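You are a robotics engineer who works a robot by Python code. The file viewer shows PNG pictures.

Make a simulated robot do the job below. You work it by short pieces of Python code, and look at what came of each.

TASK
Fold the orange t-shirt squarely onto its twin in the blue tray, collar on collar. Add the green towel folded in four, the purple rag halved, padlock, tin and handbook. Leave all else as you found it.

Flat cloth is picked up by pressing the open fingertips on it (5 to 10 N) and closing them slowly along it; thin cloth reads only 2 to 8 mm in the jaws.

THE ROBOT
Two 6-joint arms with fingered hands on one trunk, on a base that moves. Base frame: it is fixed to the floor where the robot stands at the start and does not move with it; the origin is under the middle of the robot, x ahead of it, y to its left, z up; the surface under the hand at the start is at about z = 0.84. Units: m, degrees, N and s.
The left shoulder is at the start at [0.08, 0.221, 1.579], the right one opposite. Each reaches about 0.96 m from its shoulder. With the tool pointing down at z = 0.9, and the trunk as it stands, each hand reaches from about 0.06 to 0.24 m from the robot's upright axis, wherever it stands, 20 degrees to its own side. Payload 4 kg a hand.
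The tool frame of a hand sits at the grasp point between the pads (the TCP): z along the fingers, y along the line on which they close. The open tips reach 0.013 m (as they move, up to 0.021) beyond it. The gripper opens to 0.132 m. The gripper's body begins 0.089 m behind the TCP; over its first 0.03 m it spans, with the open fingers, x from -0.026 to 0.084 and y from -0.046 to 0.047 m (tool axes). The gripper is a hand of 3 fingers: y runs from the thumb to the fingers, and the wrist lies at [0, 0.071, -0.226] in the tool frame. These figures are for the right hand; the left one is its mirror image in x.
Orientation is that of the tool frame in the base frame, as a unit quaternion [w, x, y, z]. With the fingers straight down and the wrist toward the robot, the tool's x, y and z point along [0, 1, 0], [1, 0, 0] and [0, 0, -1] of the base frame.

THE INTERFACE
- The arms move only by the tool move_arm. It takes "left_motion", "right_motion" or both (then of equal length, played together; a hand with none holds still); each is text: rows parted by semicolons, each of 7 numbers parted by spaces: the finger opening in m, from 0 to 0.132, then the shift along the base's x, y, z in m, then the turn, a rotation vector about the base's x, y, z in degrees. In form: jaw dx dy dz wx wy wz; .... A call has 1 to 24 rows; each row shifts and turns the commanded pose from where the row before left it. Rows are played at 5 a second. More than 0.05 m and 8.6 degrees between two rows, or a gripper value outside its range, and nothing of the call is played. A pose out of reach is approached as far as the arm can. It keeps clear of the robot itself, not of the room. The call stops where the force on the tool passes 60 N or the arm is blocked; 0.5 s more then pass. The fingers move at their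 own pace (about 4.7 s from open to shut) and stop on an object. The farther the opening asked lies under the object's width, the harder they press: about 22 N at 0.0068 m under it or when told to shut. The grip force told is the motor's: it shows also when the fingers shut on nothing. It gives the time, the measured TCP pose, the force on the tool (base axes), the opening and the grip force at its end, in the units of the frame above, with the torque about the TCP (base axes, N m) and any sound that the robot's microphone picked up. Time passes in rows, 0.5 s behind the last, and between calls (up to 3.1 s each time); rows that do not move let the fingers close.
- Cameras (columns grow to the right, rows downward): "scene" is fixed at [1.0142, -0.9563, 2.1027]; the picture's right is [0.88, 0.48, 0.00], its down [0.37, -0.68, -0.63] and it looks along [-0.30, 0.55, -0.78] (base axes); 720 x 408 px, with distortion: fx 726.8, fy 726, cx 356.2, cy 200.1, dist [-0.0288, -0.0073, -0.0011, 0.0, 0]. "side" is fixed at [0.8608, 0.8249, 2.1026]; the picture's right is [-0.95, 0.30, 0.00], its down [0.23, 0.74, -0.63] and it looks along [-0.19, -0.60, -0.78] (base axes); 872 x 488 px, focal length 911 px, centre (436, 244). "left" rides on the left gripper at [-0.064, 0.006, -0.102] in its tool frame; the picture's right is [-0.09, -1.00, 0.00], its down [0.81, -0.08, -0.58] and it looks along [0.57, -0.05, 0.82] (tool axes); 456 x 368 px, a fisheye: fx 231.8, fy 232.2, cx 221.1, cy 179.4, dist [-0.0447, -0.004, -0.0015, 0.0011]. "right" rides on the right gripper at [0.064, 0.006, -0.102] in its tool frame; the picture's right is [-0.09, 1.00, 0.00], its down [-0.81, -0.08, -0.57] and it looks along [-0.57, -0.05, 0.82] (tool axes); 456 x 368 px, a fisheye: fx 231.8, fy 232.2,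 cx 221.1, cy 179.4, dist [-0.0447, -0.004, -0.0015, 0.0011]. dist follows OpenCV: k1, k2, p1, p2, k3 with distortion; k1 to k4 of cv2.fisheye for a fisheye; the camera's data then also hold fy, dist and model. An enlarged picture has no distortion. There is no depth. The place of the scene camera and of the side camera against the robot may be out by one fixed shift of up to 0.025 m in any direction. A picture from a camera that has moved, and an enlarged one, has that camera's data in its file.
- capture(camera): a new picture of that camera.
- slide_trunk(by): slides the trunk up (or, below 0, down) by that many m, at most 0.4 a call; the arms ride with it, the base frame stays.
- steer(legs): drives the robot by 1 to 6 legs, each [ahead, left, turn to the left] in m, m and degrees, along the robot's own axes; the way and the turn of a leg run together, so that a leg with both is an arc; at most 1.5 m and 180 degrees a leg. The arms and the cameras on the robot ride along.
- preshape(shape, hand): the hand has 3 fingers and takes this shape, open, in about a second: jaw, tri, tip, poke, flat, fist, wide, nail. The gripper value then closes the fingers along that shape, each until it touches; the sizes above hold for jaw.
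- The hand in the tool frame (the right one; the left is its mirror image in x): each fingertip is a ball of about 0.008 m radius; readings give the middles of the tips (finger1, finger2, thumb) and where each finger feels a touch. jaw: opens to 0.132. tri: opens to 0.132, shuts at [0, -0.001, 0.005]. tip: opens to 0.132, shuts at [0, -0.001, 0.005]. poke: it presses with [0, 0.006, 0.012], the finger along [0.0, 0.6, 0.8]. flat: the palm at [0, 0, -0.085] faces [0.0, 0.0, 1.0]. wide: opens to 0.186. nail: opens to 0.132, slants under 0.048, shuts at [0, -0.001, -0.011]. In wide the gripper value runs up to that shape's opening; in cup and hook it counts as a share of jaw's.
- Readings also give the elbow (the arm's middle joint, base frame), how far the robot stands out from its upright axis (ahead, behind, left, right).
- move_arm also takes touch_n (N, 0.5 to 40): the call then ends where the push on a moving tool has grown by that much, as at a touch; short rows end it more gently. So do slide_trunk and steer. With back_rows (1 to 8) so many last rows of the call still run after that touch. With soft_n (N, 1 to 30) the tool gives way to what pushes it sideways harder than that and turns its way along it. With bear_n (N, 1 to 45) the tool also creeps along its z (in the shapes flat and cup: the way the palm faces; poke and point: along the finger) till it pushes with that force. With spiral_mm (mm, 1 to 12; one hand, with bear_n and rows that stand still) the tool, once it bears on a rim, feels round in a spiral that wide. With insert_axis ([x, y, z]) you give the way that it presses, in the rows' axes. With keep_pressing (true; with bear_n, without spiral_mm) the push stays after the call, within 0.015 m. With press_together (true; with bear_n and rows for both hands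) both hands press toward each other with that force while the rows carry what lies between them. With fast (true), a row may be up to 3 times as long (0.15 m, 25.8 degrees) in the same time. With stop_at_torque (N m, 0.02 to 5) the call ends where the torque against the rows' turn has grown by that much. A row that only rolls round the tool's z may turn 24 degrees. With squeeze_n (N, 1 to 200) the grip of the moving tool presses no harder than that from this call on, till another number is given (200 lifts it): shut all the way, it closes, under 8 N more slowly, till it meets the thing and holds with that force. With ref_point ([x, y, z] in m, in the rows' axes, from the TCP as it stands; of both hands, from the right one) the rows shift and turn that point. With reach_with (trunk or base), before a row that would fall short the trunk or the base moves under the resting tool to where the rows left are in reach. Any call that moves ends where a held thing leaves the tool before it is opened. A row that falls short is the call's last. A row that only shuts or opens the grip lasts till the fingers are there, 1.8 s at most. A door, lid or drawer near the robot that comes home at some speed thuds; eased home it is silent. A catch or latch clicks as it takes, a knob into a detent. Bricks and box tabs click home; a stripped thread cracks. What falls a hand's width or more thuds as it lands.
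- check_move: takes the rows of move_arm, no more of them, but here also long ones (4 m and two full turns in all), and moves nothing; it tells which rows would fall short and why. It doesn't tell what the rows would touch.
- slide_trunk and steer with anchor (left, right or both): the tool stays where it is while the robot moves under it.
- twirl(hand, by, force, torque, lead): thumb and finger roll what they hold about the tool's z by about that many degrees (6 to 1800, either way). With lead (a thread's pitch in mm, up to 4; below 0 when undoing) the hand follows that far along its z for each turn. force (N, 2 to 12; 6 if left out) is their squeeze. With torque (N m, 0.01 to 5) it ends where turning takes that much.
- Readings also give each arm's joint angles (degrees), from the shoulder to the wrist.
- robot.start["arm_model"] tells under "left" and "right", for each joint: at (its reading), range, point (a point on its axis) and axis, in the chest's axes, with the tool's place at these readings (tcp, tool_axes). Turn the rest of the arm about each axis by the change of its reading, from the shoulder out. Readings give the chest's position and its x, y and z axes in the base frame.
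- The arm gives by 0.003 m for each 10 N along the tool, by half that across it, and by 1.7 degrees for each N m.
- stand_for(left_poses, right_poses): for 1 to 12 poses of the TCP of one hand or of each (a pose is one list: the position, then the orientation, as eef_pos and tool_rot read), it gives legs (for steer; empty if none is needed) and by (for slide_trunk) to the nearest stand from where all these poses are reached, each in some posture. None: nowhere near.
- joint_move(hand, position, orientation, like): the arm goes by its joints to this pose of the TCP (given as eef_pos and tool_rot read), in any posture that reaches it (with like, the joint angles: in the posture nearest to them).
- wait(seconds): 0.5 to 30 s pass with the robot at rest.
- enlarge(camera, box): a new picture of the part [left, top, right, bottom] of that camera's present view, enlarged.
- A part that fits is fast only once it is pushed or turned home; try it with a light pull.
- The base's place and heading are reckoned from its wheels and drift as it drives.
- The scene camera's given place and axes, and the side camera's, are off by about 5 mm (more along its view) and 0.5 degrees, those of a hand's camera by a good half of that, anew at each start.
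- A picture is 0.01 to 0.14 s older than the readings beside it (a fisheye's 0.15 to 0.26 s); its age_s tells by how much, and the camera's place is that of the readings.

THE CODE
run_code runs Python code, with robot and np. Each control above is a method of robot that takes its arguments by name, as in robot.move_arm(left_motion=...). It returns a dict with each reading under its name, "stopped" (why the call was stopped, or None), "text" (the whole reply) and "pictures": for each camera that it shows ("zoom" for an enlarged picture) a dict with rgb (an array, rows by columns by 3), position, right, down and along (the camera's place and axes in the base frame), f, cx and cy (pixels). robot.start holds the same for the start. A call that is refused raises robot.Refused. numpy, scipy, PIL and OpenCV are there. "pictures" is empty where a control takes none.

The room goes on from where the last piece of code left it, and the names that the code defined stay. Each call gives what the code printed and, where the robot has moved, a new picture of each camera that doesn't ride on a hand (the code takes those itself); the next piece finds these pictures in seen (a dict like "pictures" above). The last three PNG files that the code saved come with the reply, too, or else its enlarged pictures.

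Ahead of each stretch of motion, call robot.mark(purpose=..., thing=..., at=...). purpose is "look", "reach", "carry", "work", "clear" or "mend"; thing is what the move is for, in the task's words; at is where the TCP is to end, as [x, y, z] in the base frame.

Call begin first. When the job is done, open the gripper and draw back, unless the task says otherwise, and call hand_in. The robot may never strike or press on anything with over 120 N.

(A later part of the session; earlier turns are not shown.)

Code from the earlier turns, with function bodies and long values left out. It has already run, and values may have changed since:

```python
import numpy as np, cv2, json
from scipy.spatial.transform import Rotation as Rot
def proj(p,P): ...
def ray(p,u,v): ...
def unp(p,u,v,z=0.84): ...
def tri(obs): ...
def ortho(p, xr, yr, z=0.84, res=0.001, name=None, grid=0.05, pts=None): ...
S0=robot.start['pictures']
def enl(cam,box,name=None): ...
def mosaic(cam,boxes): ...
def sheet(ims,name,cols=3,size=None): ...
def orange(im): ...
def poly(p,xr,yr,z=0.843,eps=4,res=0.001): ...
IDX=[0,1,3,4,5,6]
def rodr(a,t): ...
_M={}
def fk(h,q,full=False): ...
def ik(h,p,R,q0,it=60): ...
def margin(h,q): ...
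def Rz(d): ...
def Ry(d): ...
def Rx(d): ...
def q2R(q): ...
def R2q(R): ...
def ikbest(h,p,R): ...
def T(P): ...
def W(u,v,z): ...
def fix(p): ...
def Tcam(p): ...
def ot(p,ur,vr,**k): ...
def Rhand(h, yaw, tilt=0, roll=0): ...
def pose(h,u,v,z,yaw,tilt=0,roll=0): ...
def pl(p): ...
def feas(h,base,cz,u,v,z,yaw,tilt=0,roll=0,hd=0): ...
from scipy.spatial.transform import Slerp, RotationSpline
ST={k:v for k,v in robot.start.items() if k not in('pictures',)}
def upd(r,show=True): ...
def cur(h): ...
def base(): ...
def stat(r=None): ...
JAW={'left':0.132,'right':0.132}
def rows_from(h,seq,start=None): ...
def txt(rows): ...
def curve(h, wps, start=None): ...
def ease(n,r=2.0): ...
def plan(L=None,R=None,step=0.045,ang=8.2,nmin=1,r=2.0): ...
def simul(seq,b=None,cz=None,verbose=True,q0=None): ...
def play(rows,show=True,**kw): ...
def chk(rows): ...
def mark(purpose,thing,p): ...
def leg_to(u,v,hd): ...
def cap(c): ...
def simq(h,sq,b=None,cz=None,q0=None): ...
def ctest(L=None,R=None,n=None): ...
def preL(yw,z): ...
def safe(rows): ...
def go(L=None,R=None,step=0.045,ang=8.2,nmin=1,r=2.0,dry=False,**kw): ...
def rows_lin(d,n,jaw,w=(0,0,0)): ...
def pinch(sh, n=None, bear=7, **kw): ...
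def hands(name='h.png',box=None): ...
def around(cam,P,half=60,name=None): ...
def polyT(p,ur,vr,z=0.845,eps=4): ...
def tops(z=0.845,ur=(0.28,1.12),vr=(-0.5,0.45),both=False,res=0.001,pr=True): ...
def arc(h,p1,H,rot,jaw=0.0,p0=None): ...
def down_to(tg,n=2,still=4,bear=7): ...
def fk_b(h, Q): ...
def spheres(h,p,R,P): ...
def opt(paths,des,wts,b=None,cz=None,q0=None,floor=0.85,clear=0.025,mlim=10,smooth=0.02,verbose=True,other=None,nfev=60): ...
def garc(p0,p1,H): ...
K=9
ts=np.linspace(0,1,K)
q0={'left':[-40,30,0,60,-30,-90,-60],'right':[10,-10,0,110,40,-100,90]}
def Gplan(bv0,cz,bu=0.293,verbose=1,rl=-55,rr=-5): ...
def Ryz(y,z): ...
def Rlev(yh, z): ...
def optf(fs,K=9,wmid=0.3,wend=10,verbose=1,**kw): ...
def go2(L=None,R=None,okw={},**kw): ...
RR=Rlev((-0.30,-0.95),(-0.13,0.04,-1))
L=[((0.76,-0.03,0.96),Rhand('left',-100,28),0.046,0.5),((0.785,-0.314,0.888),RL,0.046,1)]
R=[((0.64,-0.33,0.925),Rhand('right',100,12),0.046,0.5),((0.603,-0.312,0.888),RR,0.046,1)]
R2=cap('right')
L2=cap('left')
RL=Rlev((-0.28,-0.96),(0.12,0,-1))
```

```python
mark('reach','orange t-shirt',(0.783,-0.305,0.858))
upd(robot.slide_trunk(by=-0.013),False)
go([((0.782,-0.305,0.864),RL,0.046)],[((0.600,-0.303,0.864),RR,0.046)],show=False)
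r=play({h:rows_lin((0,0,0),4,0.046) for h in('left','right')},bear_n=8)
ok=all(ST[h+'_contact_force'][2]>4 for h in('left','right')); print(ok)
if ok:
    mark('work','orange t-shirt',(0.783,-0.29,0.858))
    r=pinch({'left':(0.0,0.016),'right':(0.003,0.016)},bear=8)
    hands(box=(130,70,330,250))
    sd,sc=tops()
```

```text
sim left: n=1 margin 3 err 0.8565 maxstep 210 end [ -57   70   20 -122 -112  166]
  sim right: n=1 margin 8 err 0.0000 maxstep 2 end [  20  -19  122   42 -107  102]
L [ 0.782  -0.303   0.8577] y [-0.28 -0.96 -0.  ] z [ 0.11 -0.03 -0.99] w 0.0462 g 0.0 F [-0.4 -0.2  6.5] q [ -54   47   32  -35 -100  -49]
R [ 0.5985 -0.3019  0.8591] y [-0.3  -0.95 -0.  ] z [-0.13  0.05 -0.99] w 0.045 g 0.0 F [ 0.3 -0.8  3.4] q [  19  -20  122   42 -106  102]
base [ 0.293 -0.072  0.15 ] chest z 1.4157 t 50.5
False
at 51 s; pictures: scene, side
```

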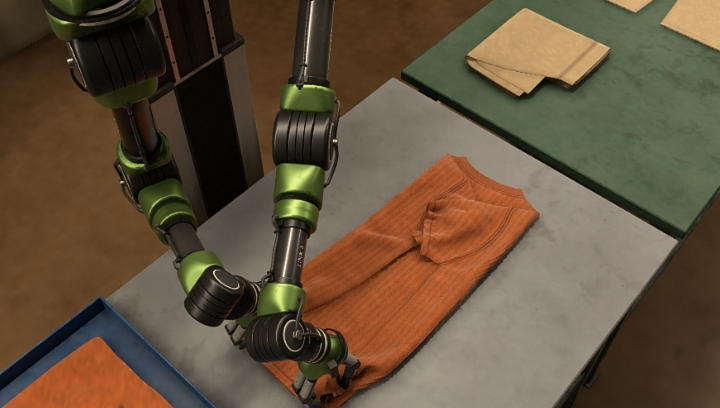

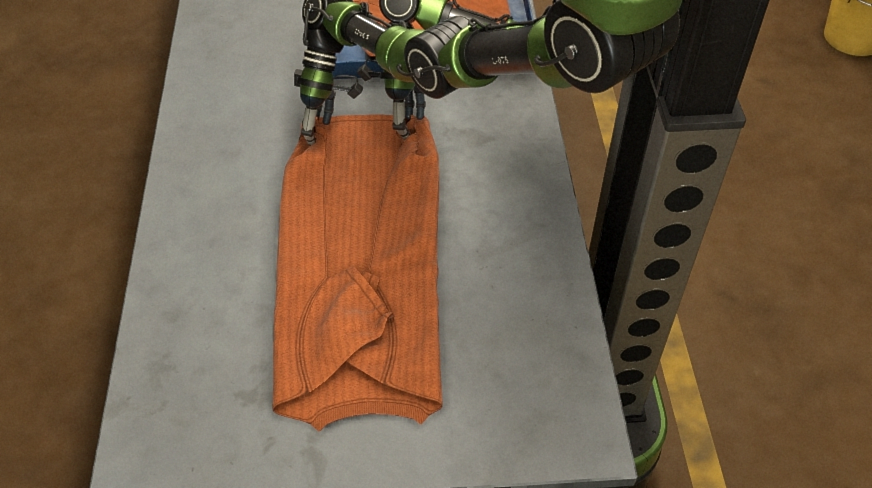

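```python
def ik(h,p,R,q0,it=60):
    m=_M[h]; q=np.array(q0,float).copy(); lo=m['rng'][:,0]+0.5; hi=m['rng'][:,1]-0.5; lo[2]=hi[2]=0; lam=1e-3
    def err(q):
        pp,RR,P,A=fk(h,q,True); return np.r_[p-pp,0.3*Rot.from_matrix(R@RR.T).as_rotvec()],np.vstack([np.cross(A,pp-P).T,0.3*A.T])
    e,J=err(q)
    for _ in range(it):
        if np.linalg.norm(e)<1e-4: break
        dq=np.linalg.solve(J.T@J+lam*np.eye(6),J.T@e); s=np.abs(dq).max()
        if s>0.3: dq*=0.3/s
        q2=q.copy(); q2[IDX]+=np.degrees(dq); q2=np.clip(q2,lo,hi); e2,J2=err(q2)
        if e2@e2<e@e: q,e,J=q2,e2,J2; lam=max(lam/4,1e-7)
        else:
            lam*=6
            if lam>10: break
    return q,np.linalg.norm(e)
def pinch(sh,n=None,bear=7,pre=0,**kw):
    n=n or int(np.ceil(max(JAW[h] for h in sh)/0.0052))
    rows={h:np.vstack(([rows_lin((0,0,0),pre,JAW[h])] if pre else [])+[rows_lin((d[0],d[1],0),n,np.linspace(JAW[h],0,n+1)[1:]),rows_lin((0,0,0),3,0.0)]) for h,d in sh.items()}
    return play(rows,bear_n=bear,**kw)
mark('work','orange t-shirt',(0.783,-0.29,0.858))
r=pinch({'left':(0.0,0.016),'right':(0.003,0.016)},bear=8,pre=3)
hands(box=(130,70,330,250))
sd,sc=tops()
```

```text
L [ 0.7833 -0.2882  0.8544] y [-0.28 -0.96  0.  ] z [ 0.11 -0.04 -0.99] w 0.0121 g 22.3 F [-0.7 -3.   9.5] q [ -53   43   39  -35 -102  -52]
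R [ 0.6005 -0.2865  0.8559] y [-0.3  -0.95 -0.  ] z [-0.13  0.04 -0.99] w 0.0152 g 22.1 F [ 0.  -1.8  8.3] q [  16  -20  122   42 -103  104]
base [ 0.293 -0.072  0.15 ] chest z 1.4157 t 53.8
side [[0.776, 0.337], [0.733, 0.317], [0.692, 0.315], [0.648, 0.323], [0.619, 0.339], [0.587, 0.315], [0.574, 0.066], [0.551, -0.209], [0.556, -0.267], [0.568, -0.295], [0.581, -0.309], [0.59, -0.286], [0.621, -0.255], [0.627, -0.236], [0.635, -0.235], [0.64, -0.264], [0.651, -0.278], [0.678, -0.285], [0.675, -0.294], [0.666, -0.294], [0.665, -0.302], [0.654, -0.295], [0.651, -0.307], [0.64, -0.308], [0.635, -0.315], [0.69, -0.326], [0.765, -0.314], [0.776, -0.325], [0.774, -0.304], [0.765, -0.295], [0.765, -0.286], [0.755, -0.283], [0.755, -0.271], [0.763, -0.27], [0.775, -0.284], [0.803, -0.252], [0.812, -0.254], [0.812, -0.271], [0.818, -0.271], [0.841, -0.201], [0.845, 0.292], [0.838, 0.303], [0.789, 0.323]]
at 55 s; pictures: scene, side, h.png, o1.png
```

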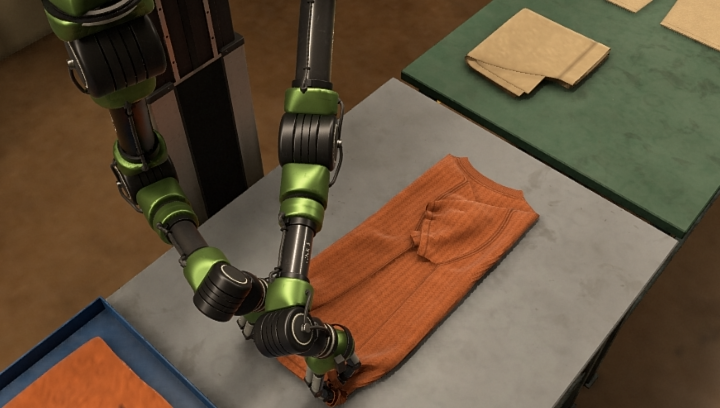

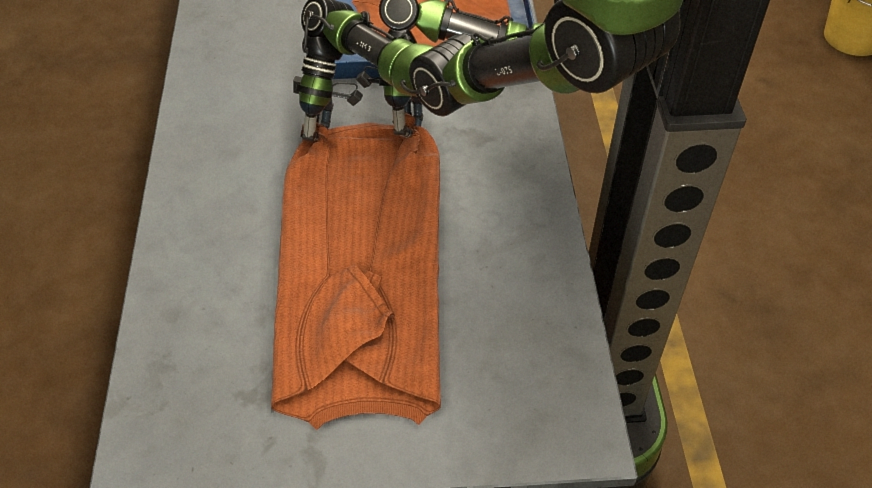

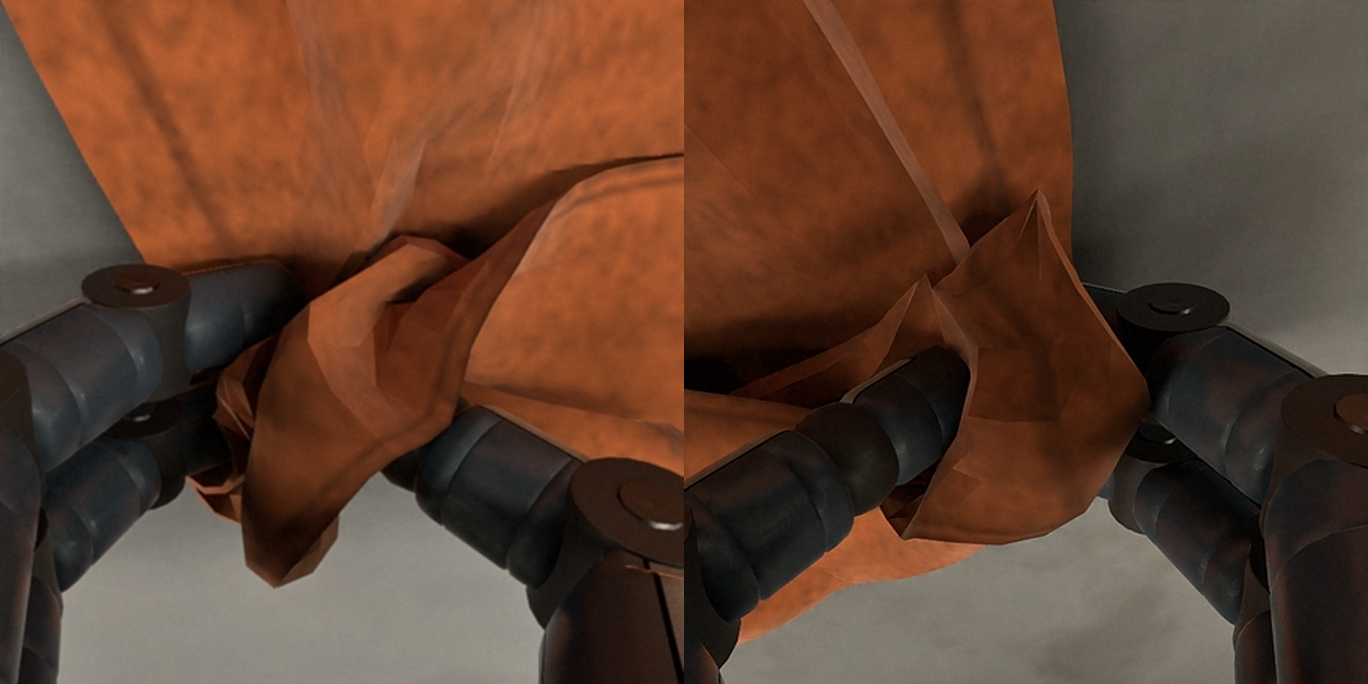

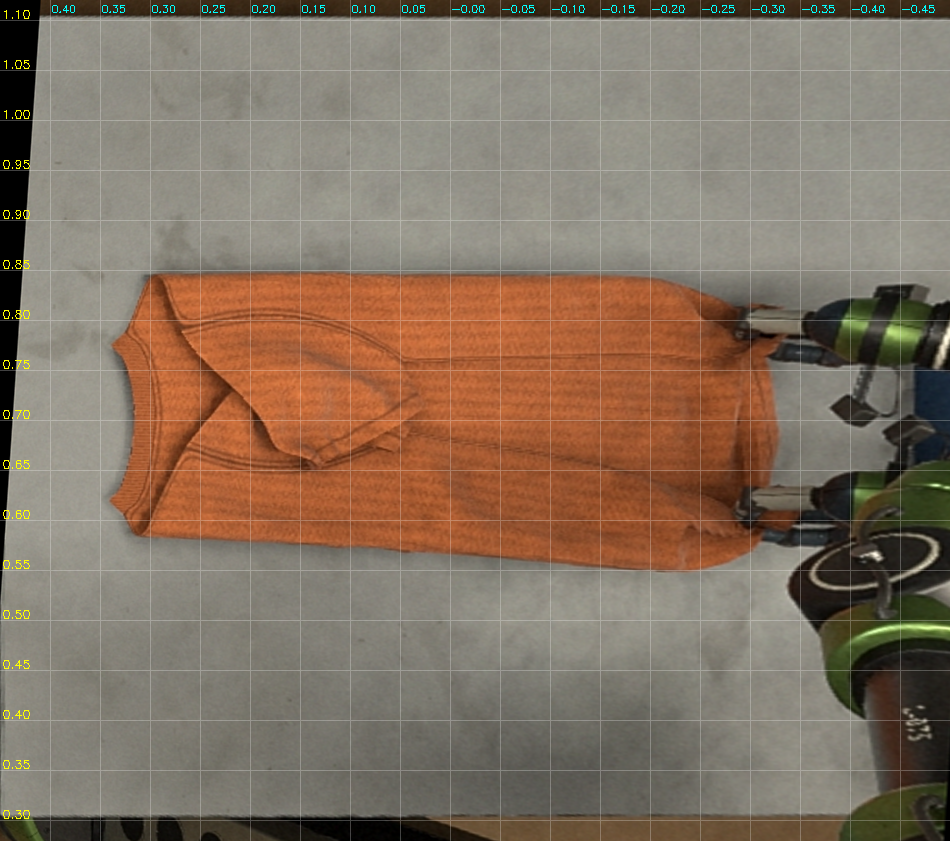

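```python
def blend(R0,R1,t): return Slerp([0,1],Rot.from_matrix([R0,R1]))(min(max(t,0),1)).as_matrix()
(pl0,Rl0),(pr0,Rr0)=cur('left'),cur('right')
PL=garc(pl0,(0.800,0.222,0.895),0.17); PR=garc(pr0,(0.617,0.222,0.892),0.17)
Rl1=Ryz((-0.2,-0.6,0.77),(0.22,-0.8,-0.55)); Rr1=Ryz((-0.14,-0.98,0.08),(-0.22,-0.05,-0.97))
fs={'left':lambda t:(PL(t),blend(Rl0,Rl1,1.5*t),0.0),'right':lambda t:(PR(t),blend(Rr0,Rr1,t),0.0)}
o=optf(fs,K=11,wend=0.6,floor=0.84,mlim=8,verbose=2)
go(o['left'],o['right'],step=0.036,dry=True)
```

```text
cost 1.17 {'leftpos': 0.24, 'leftrot': 0.18, 'leftvel': 0.03, 'rightpos': 0.14, 'rightrot': 0.1, 'rightcol': 0.36, 'arms': 0.1} gap 0.021
   l [ 0.783 -0.288  0.854] y [-0.28 -0.96  0.02] z [ 0.09 -0.05 -0.99] [-52  45  34 -34 -99 -52]
   l [ 0.784 -0.26   0.911] y [-0.31 -0.92  0.24] z [ 0.11 -0.28 -0.95] [ -48   29   74  -29 -107  -63]
   l [ 0.786 -0.218  0.962] y [-0.34 -0.86  0.38] z [ 0.16 -0.45 -0.88] [ -42   19   96  -23 -107  -68]
   l [ 0.787 -0.164  1.004] y [-0.35 -0.8   0.49] z [ 0.2  -0.57 -0.8 ] [ -35   13  111  -17 -107  -73]
   l [ 0.789 -0.101  1.032] y [-0.34 -0.75  0.57] z [ 0.23 -0.65 -0.72] [ -24    8  121   -9 -107  -77]
   l [ 0.792 -0.033  1.045] y [-0.32 -0.7   0.64] z [ 0.24 -0.71 -0.66] [ -12    5  125    1 -107  -82]
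   l [0.794 0.035 1.04 ] y [-0.29 -0.66  0.69] z [ 0.25 -0.75 -0.61] [   1    3  125    9 -106  -89]
   l [0.796 0.098 1.02 ] y [-0.27 -0.62  0.74] z [ 0.25 -0.78 -0.57] [  13    3  121   16 -104  -96]
   l [0.798 0.152 0.987] y [-0.25 -0.59  0.77] z [ 0.26 -0.8  -0.54] [  22    3  113   21 -101 -104]
   l [0.799 0.194 0.943] y [-0.24 -0.57  0.79] z [ 0.26 -0.82 -0.52] [  28    4  104   23  -96 -111]
   l [0.8   0.222 0.895] y [-0.22 -0.56  0.8 ] z [ 0.25 -0.82 -0.51] [  31    6   93   24  -90 -117]
   r [ 0.601 -0.286  0.856] y [-0.3  -0.95 -0.01] z [-0.14  0.06 -0.99] [  19  -19  120   43 -106  103]
   r [ 0.601 -0.259  0.912] y [-0.37 -0.93  0.  ] z [-0.18  0.07 -0.98] [  11  -18  129   43 -107  119]
   r [ 0.603 -0.217  0.963] y [-0.4  -0.92 -0.02] z [-0.18  0.1  -0.98] [   3  -16  136   45 -107  133]
   r [ 0.605 -0.163  1.004] y [-0.37 -0.93 -0.05] z [-0.2   0.13 -0.97] [  -8  -12  139   45 -107  146]
   r [ 0.607 -0.1    1.032] y [-0.32 -0.95 -0.04] z [-0.2   0.11 -0.97] [ -21   -5  139   41 -106  156]
   r [ 0.609 -0.032  1.044] y [-0.26 -0.96 -0.03] z [-0.21  0.09 -0.97] [ -32    2  134   36 -105  162]
   r [0.611 0.035 1.039] y [-0.21 -0.98 -0.02] z [-0.21  0.07 -0.98] [ -41    8  125   32 -101  164]
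   r [0.613 0.098 1.019] y [-0.18 -0.98 -0.02] z [-0.22  0.06 -0.97] [-47  13 114  30 -95 164]
   r [0.615 0.152 0.985] y [-0.16 -0.99 -0.01] z [-0.24  0.05 -0.97] [-51  17 102  29 -87 163]
   r [0.616 0.194 0.941] y [-0.16 -0.99 -0.  ] z [-0.26  0.04 -0.96] [-54  21  89  29 -78 161]
   r [0.617 0.222 0.892] y [-0.15 -0.99  0.02] z [-0.26  0.02 -0.96] [-56  24  76  29 -70 158]
  sim left: n=22 margin 8 err 0.0001 maxstep 16 end [  31    6   93   24  -90 -117]
  sim right: n=22 margin 8 err 0.0000 maxstep 8 end [-56  24  76  29 -70 158]
at 55 s; pictures: scene, side
```

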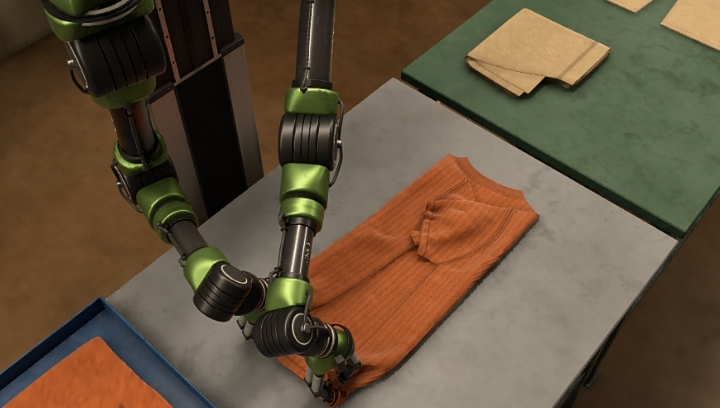

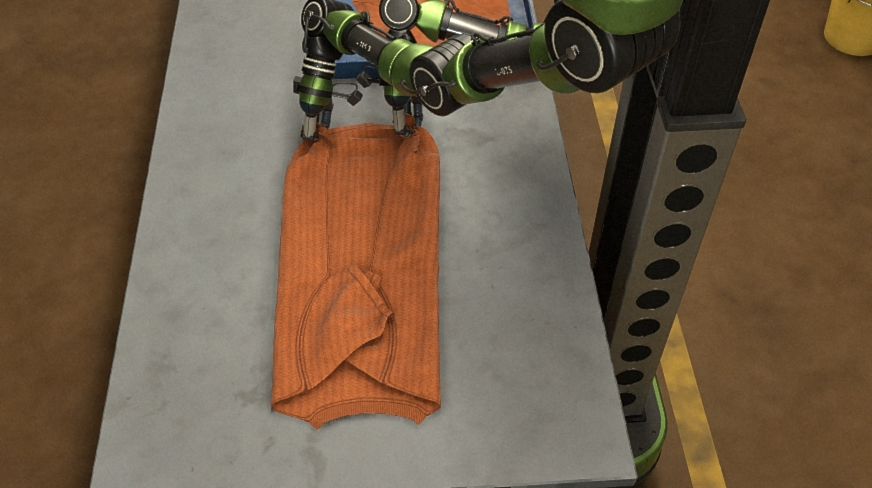

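```python
mark('work','orange t-shirt',(0.80,0.222,0.895))
go(o['left'],o['right'],step=0.036)
sd,sc=tops(both=True,z=0.85)
hands()
```

```text
sim left: n=22 margin 8 err 0.0001 maxstep 16 end [  31    6   93   24  -90 -117]
  sim right: n=22 margin 8 err 0.0000 maxstep 8 end [-56  24  76  29 -70 158]
L [0.7994 0.2259 0.8905] y [-0.22 -0.56  0.8 ] z [ 0.25 -0.82 -0.51] w 0.0068 g 22.0 F [-0.2 -1.3 -0.7] q [  32    6   93   24  -90 -118]
R [0.6178 0.2223 0.8888] y [-0.15 -0.99  0.02] z [-0.26  0.02 -0.97] w 0.0139 g 21.8 F [ 0.4 -0.6  1.1] q [-56  24  76  29 -69 158]
base [ 0.293 -0.072  0.15 ] chest z 1.4156 t 60.4
side [[0.831, 0.309], [0.819, 0.308], [0.822, 0.296], [0.836, 0.294], [0.835, 0.287], [0.823, 0.283], [0.835, 0.254], [0.829, 0.237], [0.829, 0.202], [0.837, 0.199], [0.836, 0.191], [0.824, 0.193], [0.83, 0.189], [0.826, 0.159], [0.801, 0.156], [0.775, 0.162], [0.768, 0.178], [0.734, 0.169], [0.701, 0.148], [0.684, 0.146], [0.698, 0.114], [0.711, 0.114], [0.728, 0.124], [0.747, 0.105], [0.735, 0.085], [0.712, 0.098], [0.692, 0.098], [0.699, 0.084], [0.699, 0.036], [0.71, 0.027], [0.725, -0.034], [0.786, -0.034], [0.822, -0.042], [0.835, -0.038], [0.844, -0.026], [0.845, 0.294]]
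scene [[0.841, 0.296], [0.833, 0.297], [0.821, 0.285], [0.834, 0.222], [0.833, 0.177], [0.825, 0.179], [0.823, 0.203], [0.813, 0.2], [0.811, 0.208], [0.793, 0.194], [0.735, 0.198], [0.728, 0.183], [0.705, 0.179], [0.691, 0.149], [0.683, 0.153], [0.674, 0.147], [0.672, 0.156], [0.662, 0.154], [0.659, 0.167], [0.65, 0.164], [0.646, 0.173], [0.635, 0.168], [0.633, 0.139], [0.644, 0.097], [0.644, 0.056], [0.626, 0.066], [0.594, 0.175], [0.572, 0.221], [0.564, 0.224], [0.549, 0.091], [0.556, 0.017], [0.565, -0.015], [0.706, -0.029], [0.757, -0.028], [0.824, -0.017], [0.832, 0.017], [0.827, 0.03], [0.833, 0.051], [0.834, 0.146], [0.843, 0.15], [0.847, 0.184]]
at 60 s; pictures: scene, side, o1.png, o2.png, h.png
```

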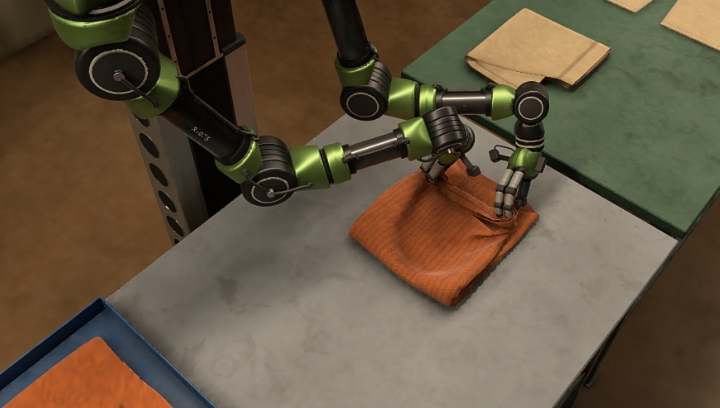

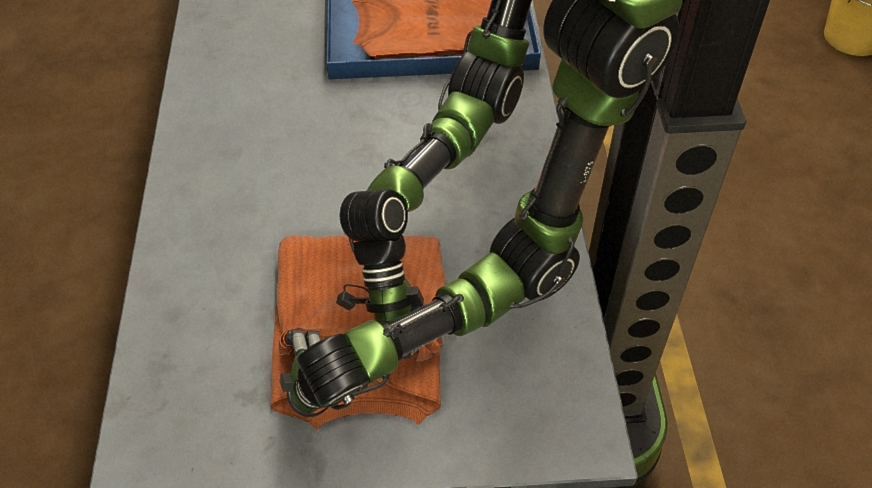

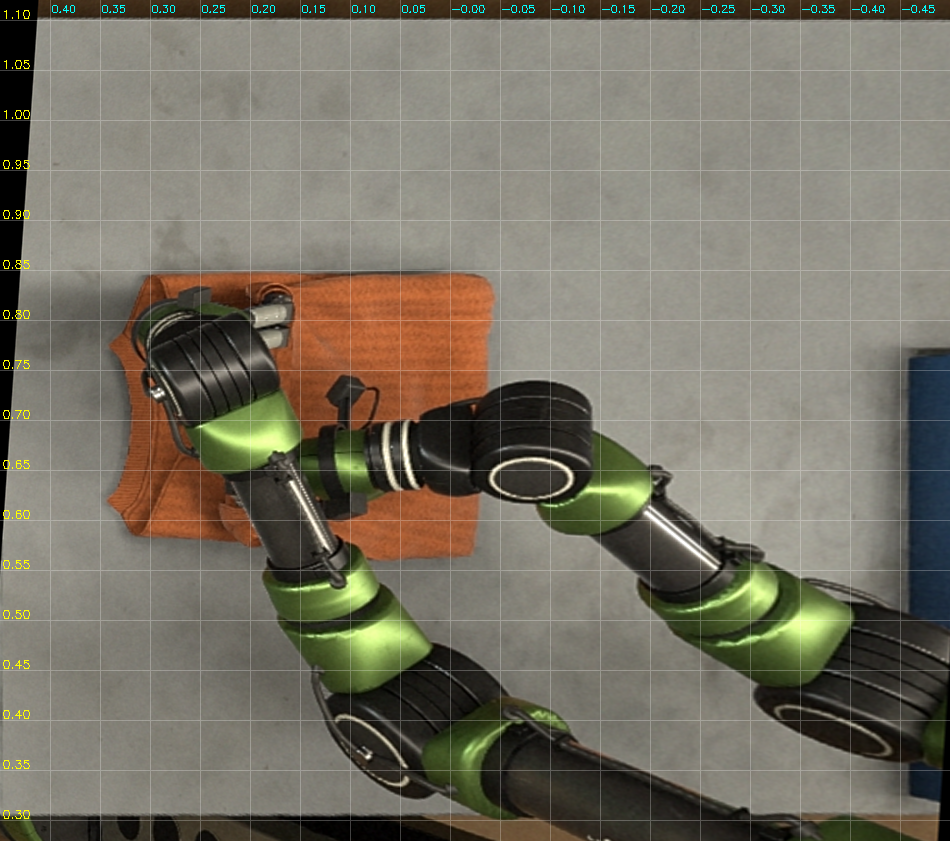

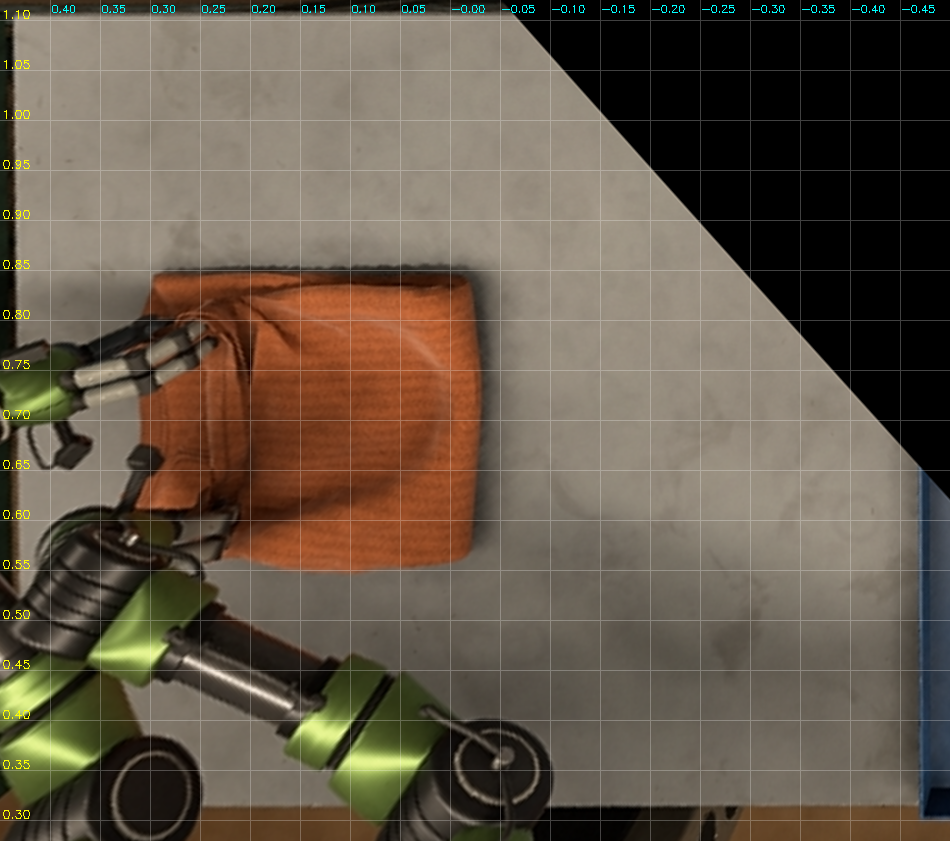

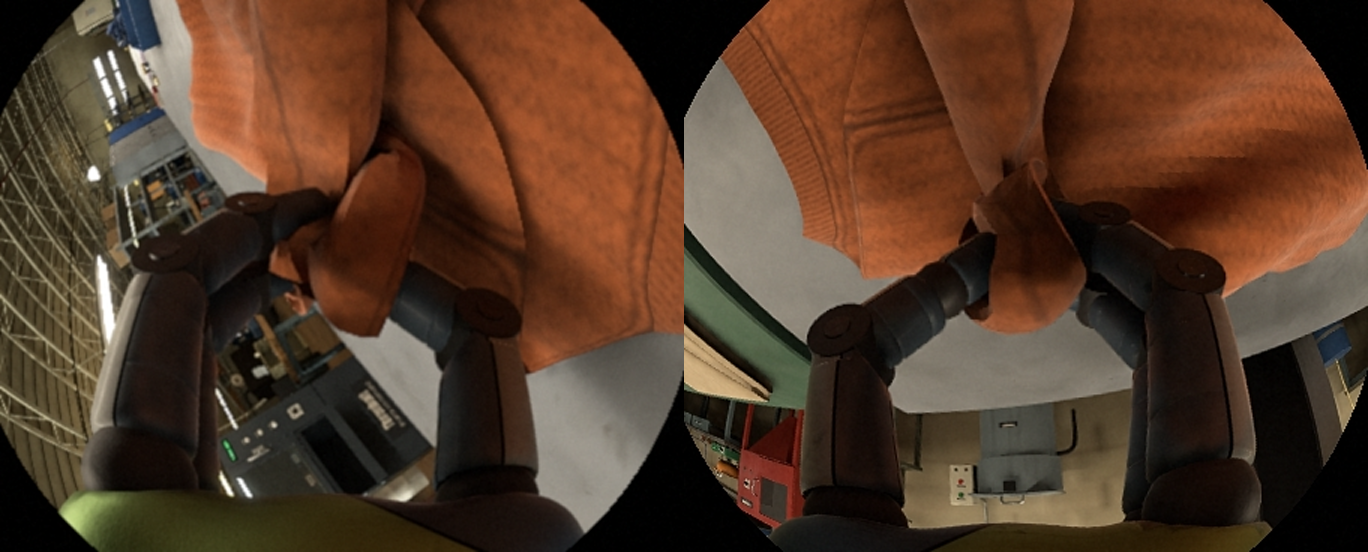

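```python
js=np.linspace(0.012,0.042,7)[1:]
rl=np.vstack([rows_lin((0.003,0.040,-0.004),3,0.0),rows_lin((0,0.03,0.008),6,js),rows_lin((0,0.02,0.045),3,0.042)])
rr=np.vstack([rows_lin((0.006,0.024,-0.008),3,0.0),rows_lin((0,0.04,0.0),6,js),rows_lin((0,0.012,0.05),3,0.042)])
if safe({'left':rl,'right':rr}):
    mark('work','orange t-shirt',(0.80,0.266,0.886))
    play({'left':rl[:3],'right':rr[:3]},show=False)
    mark('clear','orange t-shirt',(0.80,0.316,0.94))
    play({'left':rl[3:],'right':rr[3:]})
    sd,sc=tops(both=True,z=0.853,vr=(-0.2,0.45),ur=(0.45,0.95),res=0.0007)
    hands()
```

```text
L [0.803  0.3141 0.9391] y [-0.22 -0.56  0.8 ] z [ 0.25 -0.82 -0.51] w 0.0418 g 0.0 F [-0.6 -1.4 -1.2] q [  41   15   89   25  -99 -123]
R [0.6233 0.2985 0.9303] y [-0.15 -0.99  0.02] z [-0.26  0.02 -0.97] w 0.0409 g 0.0 F [-0.5 -0.2  1. ] q [-60  37  62  27 -67 160]
base [ 0.293 -0.072  0.15 ] chest z 1.4156 t 64.7
side [[0.851, 0.293], [0.835, 0.291], [0.823, 0.274], [0.828, 0.236], [0.84, 0.227], [0.834, 0.203], [0.81, 0.21], [0.792, 0.207], [0.78, 0.218], [0.777, 0.251], [0.751, 0.242], [0.711, 0.213], [0.686, 0.216], [0.692, 0.194], [0.706, 0.186], [0.708, 0.171], [0.721, 0.171], [0.736, 0.181], [0.756, 0.166], [0.755, 0.15], [0.746, 0.141], [0.716, 0.155], [0.7, 0.153], [0.709, 0.139], [0.71, 0.09], [0.722, 0.081], [0.736, 0.024], [0.754, -0.008], [0.826, -0.01], [0.841, -0.005]]
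scene [[0.838, 0.327], [0.821, 0.332], [0.8, 0.326], [0.78, 0.342], [0.718, 0.317], [0.731, 0.31], [0.733, 0.302], [0.72, 0.301], [0.722, 0.281], [0.712, 0.267], [0.712, 0.249], [0.704, 0.242], [0.69, 0.242], [0.661, 0.216], [0.642, 0.223], [0.634, 0.209], [0.626, 0.207], [0.632, 0.195], [0.617, 0.152], [0.618, 0.117], [0.611, 0.118], [0.6, 0.138], [0.593, 0.19], [0.597, 0.234], [0.611, 0.242], [0.618, 0.239], [0.618, 0.249], [0.597, 0.259], [0.583, 0.276], [0.58, 0.289], [0.59, 0.29], [0.588, 0.298], [0.575, 0.293], [0.551, 0.129], [0.558, 0.039], [0.566, 0.008], [0.73, -0.009], [0.826, 0.004], [0.835, 0.01], [0.83, 0.064], [0.839, 0.197], [0.848, 0.196], [0.849, 0.233], [0.845, 0.207], [0.836, 0.208], [0.835, 0.241], [0.844, 0.279], [0.835, 0.31]]
at 65 s; pictures: scene, side, o1.png, o2.png, h.png
```

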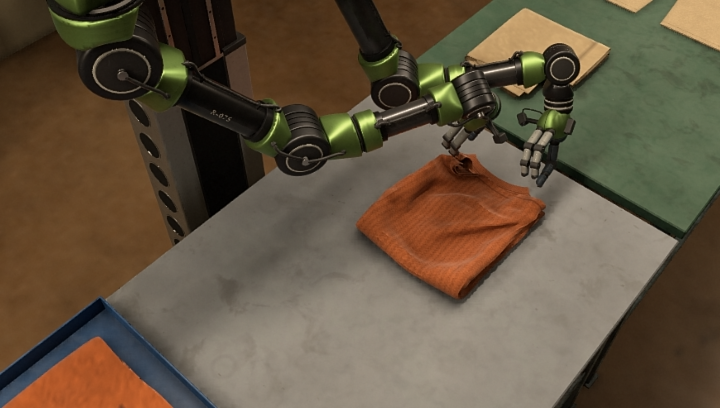

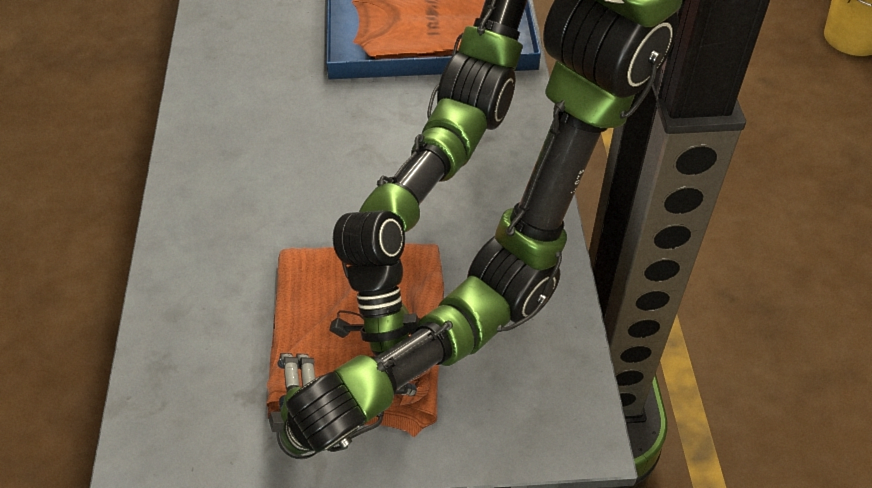

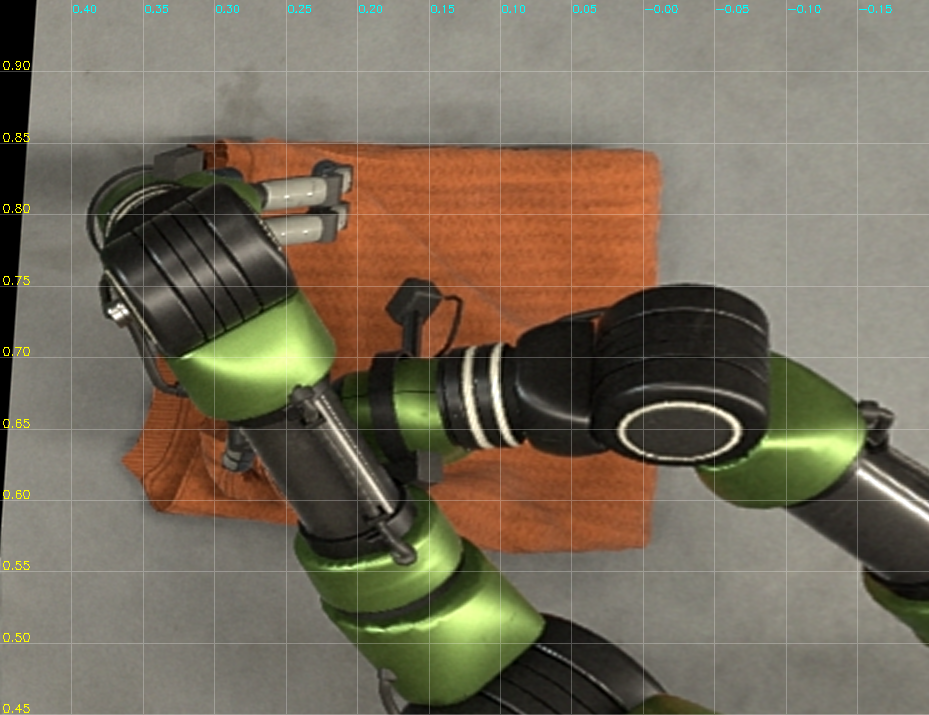

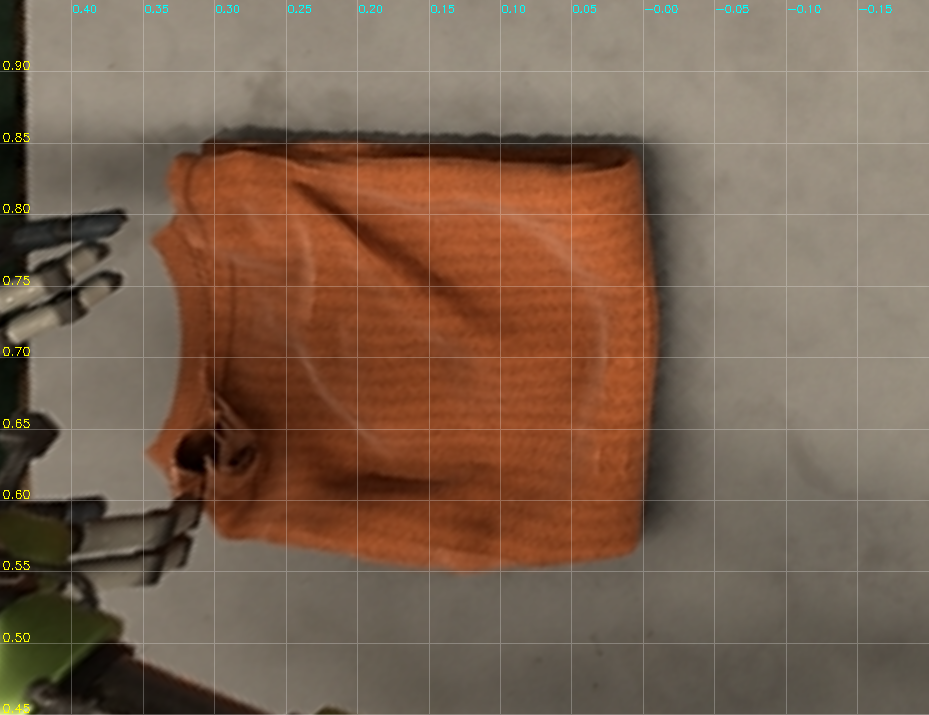

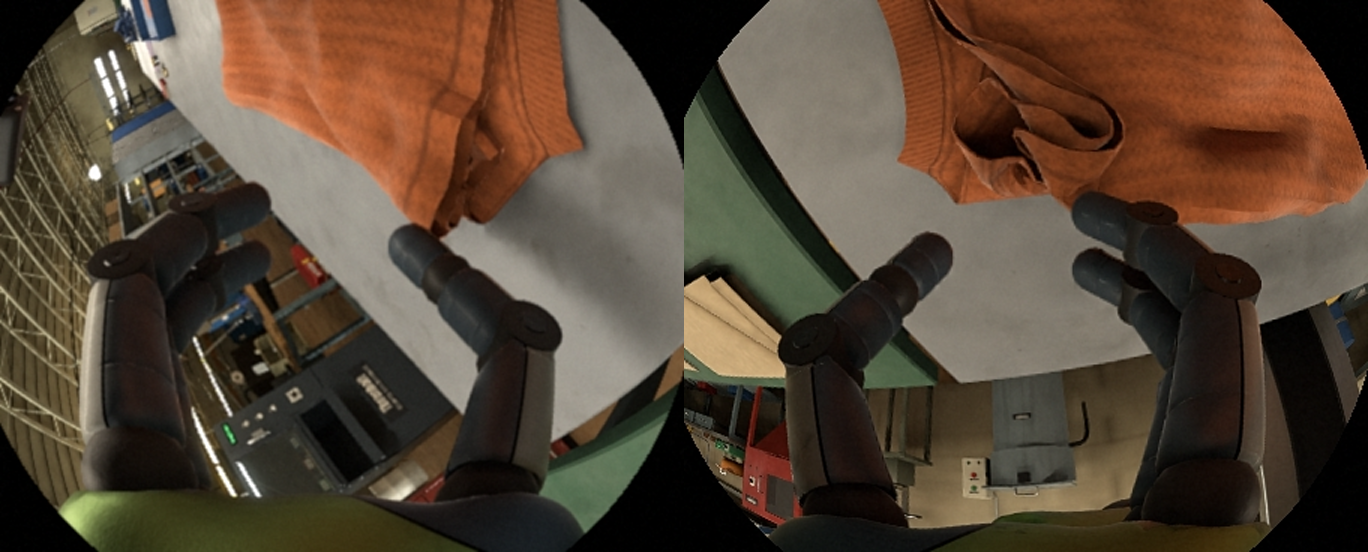

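```python
print('bucket',T(unp(S0['side'],850,50,0.0)),T(unp(S0['side'],828,25,0.1)))
RL=Rx(5)@Rlev((-0.10,-1),(0.08,0,-1)); RR=Rx(5)@Rlev((0.0,-1),(0.0,0,-1))
jL=np.array([0.805,0.031]); jR=np.array([0.596,0.033])
L=[((0.80,0.17,0.945),blend(cur('left')[1],RL,0.5),0.042,0.5),((*jL,0.90),RL,0.042,1)]
R=[((0.605,0.16,0.94),blend(cur('right')[1],RR,0.5),0.042,0.5),((*jR,0.90),RR,0.042,1)]
mark('reach','orange t-shirt',(*jL,0.90))
go2(L,R,okw=dict(mlim=6,verbose=1))
R2=cap('right'); L2=cap('left')
ot(L2,(0.65,0.95),(-0.15,0.2),z=0.853,res=0.0006,name='o1.png');
ot(R2,(0.45,0.75),(-0.15,0.2),z=0.853,res=0.0006,name='o2.png');
sheet([around('side',(0.7,0.2,0.85),100)['rgb'],around('scene',(0.7,0.2,0.85),75)['rgb']],'s.png',cols=2)
```

```text
bucket [-1.0049586  -1.47526815  0.        ] [-0.8972601  -1.49523632  0.1       ]
cost 5.05 {'leftpos': 0.46, 'leftrot': 1.05, 'leftlim': 0.05, 'leftvel': 0.03, 'leftacc': 0.02, 'rightpos': 1.6, 'rightrot': 0.98, 'arms': 0.83} gap 0.015
  sim left: n=25 margin 2 err 0.0001 maxstep 7 end [ -27   13   93  -47 -113  -85]
  sim right: n=25 margin 12 err 0.0000 maxstep 6 end [-46  -7 117  31 -76 138]
left hand would fall short: row 11, 12, 13 (row 11: the arm would meet the other arm; short by 0.021 m and 8.0 degrees; the last pose is in reach with the trunk moved by 0.1 m; with reach_with the robot looks for a place from which the rows are in reach)
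left fingertips at the last pose, as now bent (base frame): [[0.77, -0.181, 0.892], [0.792, -0.189, 0.894], [0.8, -0.129, 0.899]]
right fingertips at the last pose, as now bent (base frame): [[0.592, -0.137, 0.892], [0.569, -0.132, 0.893], [0.594, -0.077, 0.899]]
Traceback (most recent call last):
  File "code42", line 8, in <module>
    go2(L,R,okw=dict(mlim=6,verbose=1))
    ~~~^^^^^^^^^^^^^^^^^^^^^^^^^^^^^^^^
  File "code35", line 21, in go2
    o=optf(fs,**okw); return go(o.get('left'),o.get('right'),**kw)
                             ~~^^^^^^^^^^^^^^^^^^^^^^^^^^^^^^^^^^^
  File "code19", line 19, in go
    if not safe(rows): raise RuntimeError('not reachable')
                       ^^^^^^^^^^^^^^^^^^^^^^^^^^^^^^^^^^^
RuntimeError: not reachable
at 65 s; pictures: scene, side
```

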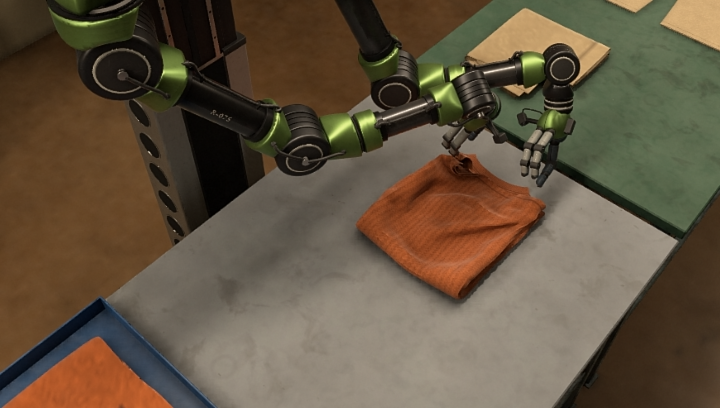

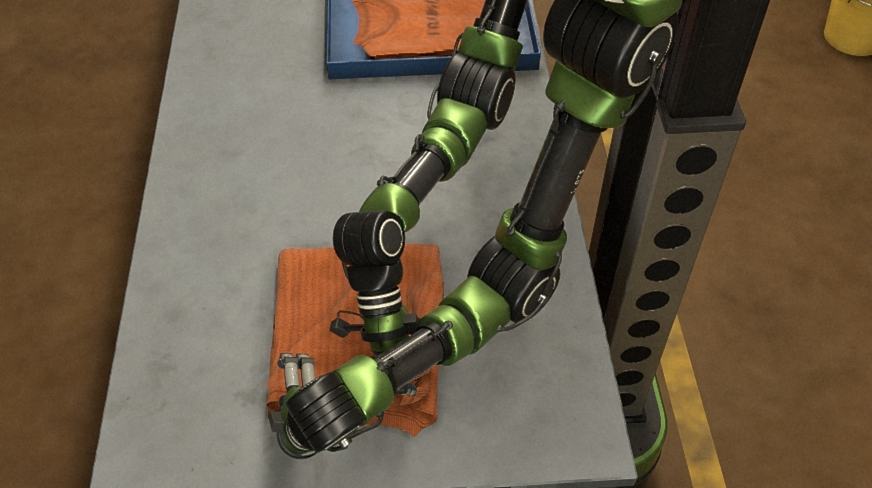

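```python
def gap(b,cz,PL,RLx,PR,RRx):
    S={};Q={}
    for h,p,R in(('left',PL,RLx),('right',PR,RRx)):
        Rb=Rz(-b[2]); pc=Rb@(np.asarray(p)-np.array([b[0],b[1],cz])); q,e=ik(h,pc,Rb@R,q0[h])
        if e>2e-3:
            q=ikbest(h,pc,Rb@R)
            if q is None: return None
        pp,RR_,P=fk_b(h,q[IDX][None]); S[h],rad=spheres(h,pp,RR_,P); Q[h]=(round(margin(h,q)),np.round(q[IDX]).astype(int).tolist())
    D=np.linalg.norm(S['left'][0][:,None]-S['right'][0][None],axis=-1)-rad[:,None]-rad[None]
    return round(float(D.min()),3),np.unravel_index(D.argmin(),D.shape),Q
for cz in (1.416,1.52,1.578):
  for tl,tr in ((0,0),(0,10),(-6,10)):
    for z in (0.858,0.90):
      g=gap(base(),cz,(*jL,z),Rx(4)@Rhand('left',-90,tl),(*jR,z),Rx(4)@Rhand('right',90,tr))
      print(cz,tl,tr,z,g)
```

```text
1.416 0 0 0.858 (-0.019, (np.int64(4), np.int64(8)), {'left': (2, [-25, 16, 82, -43, -113, -77]), 'right': (37, [-46, -8, 110, 31, -71, 135])})
1.416 0 0 0.9 None
1.416 0 10 0.858 (-0.02, (np.int64(3), np.int64(8)), {'left': (2, [-25, 16, 82, -43, -113, -77]), 'right': (34, [-52, -12, 113, 22, -62, 135])})
1.416 0 10 0.9 None
1.416 -6 10 0.858 None
1.416 -6 10 0.9 None
1.52 0 0 0.858 (0.001, (np.int64(4), np.int64(7)), {'left': (16, [-25, 18, 61, -40, -99, -65]), 'right': (48, [-46, -7, 92, 35, -56, 124])})
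1.52 0 0 0.9 (-0.01, (np.int64(4), np.int64(7)), {'left': (10, [-25, 16, 71, -41, -105, -70]), 'right': (43, [-46, -8, 100, 33, -62, 129])})
1.52 0 10 0.858 (0.016, (np.int64(3), np.int64(7)), {'left': (16, [-25, 18, 61, -40, -99, -65]), 'right': (45, [-52, -11, 95, 27, -46, 127])})
1.52 0 10 0.9 (0.001, (np.int64(3), np.int64(7)), {'left': (10, [-25, 16, 71, -41, -105, -70]), 'right': (41, [-52, -12, 103, 24, -52, 131])})
1.52 -6 10 0.858 (0.024, (np.int64(3), np.int64(7)), {'left': (14, [-24, 23, 55, -38, -101, -67]), 'right': (45, [-52, -11, 95, 27, -46, 127])})
1.52 -6 10 0.9 (0.005, (np.int64(3), np.int64(7)), {'left': (7, [-24, 20, 65, -39, -108, -73]), 'right': (41, [-52, -12, 103, 24, -52, 131])})
1.578 0 0 0.858 (0.025, (np.int64(10), np.int64(10)), {'left': (26, [-25, 24, 43, -39, -89, -56]), 'right': (56, [-46, -5, 80, 40, -48, 116])})
1.578 0 0 0.9 (0.007, (np.int64(4), np.int64(7)), {'left': (18, [-25, 19, 57, -39, -97, -62]), 'right': (50, [-46, -7, 89, 37, -54, 122])})
1.578 0 10 0.858 (0.045, (np.int64(10), np.int64(10)), {'left': (26, [-25, 24, 43, -39, -89, -56]), 'right': (53, [-52, -8, 83, 32, -38, 119])})
1.578 0 10 0.9 (0.024, (np.int64(3), np.int64(7)), {'left': (18, [-25, 19, 57, -39, -97, -62]), 'right': (47, [-52, -10, 92, 28, -44, 125])})
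1.578 -6 10 0.858 (0.056, (np.int64(10), np.int64(10)), {'left': (27, [-24, 30, 31, -37, -88, -58]), 'right': (53, [-52, -8, 83, 32, -38, 119])})
1.578 -6 10 0.9 (0.034, (np.int64(3), np.int64(7)), {'left': (17, [-24, 24, 50, -37, -98, -65]), 'right': (47, [-52, -10, 92, 28, -44, 125])})
at 65 s; pictures: none, as the robot has not moved
```

```python
mark('reach','orange t-shirt',(*jL,0.885))
upd(robot.slide_trunk(by=0.165),False)
RL=Rx(4)@Rhand('left',-90,-3); RR=Rx(4)@Rhand('right',90,8)
L=[((0.805,0.12,0.98),blend(cur('left')[1],RL,0.45),0.042,0.55),((*jL,0.888),RL,0.042,1)]
R=[((0.60,0.10,0.96),blend(cur('right')[1],RR,0.7),0.042,0.55),((*jR,0.888),RR,0.042,1)]
go2(L,R,okw=dict(mlim=6,verbose=1))
R2=cap('right'); L2=cap('left')
ot(L2,(0.65,0.95),(-0.15,0.2),z=0.853,res=0.0006,name='o1.png');
ot(R2,(0.45,0.75),(-0.15,0.2),z=0.853,res=0.0006,name='o2.png');
sheet([around('side',(0.7,0.2,0.85),100)['rgb'],around('scene',(0.7,0.2,0.85),75)['rgb']],'s.png',cols=2)
```

```text
cost 0.59 {'leftpos': 0.07, 'leftrot': 0.02, 'leftvel': 0.03, 'rightpos': 0.21, 'rightrot': 0.04, 'arms': 0.21} gap 0.017
  sim left: n=14 margin 18 err 0.0001 maxstep 10 end [-25  23  49 -38 -95 -62]
  sim right: n=14 margin 13 err 0.0000 maxstep 7 end [-51  -9  89  31 -44 122]
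L [0.8045 0.0295 0.8895] y [-0.   -1.   -0.07] z [-0.05  0.07 -1.  ] w 0.0418 g 0.0 F [ 0.   0.3 -0.2] q [-25  21  52 -38 -96 -63]
R [0.5956 0.0317 0.8891] y [ 0.   -1.   -0.07] z [ 0.14  0.07 -0.99] w 0.0409 g 0.0 F [ 0.3 -0.1 -0.2] q [-51  -9  89  30 -44 123]
base [ 0.293 -0.072  0.15 ] chest z 1.5801 t 71.7
at 72 s; pictures: scene, side, o1.png, o2.png, s.png
```

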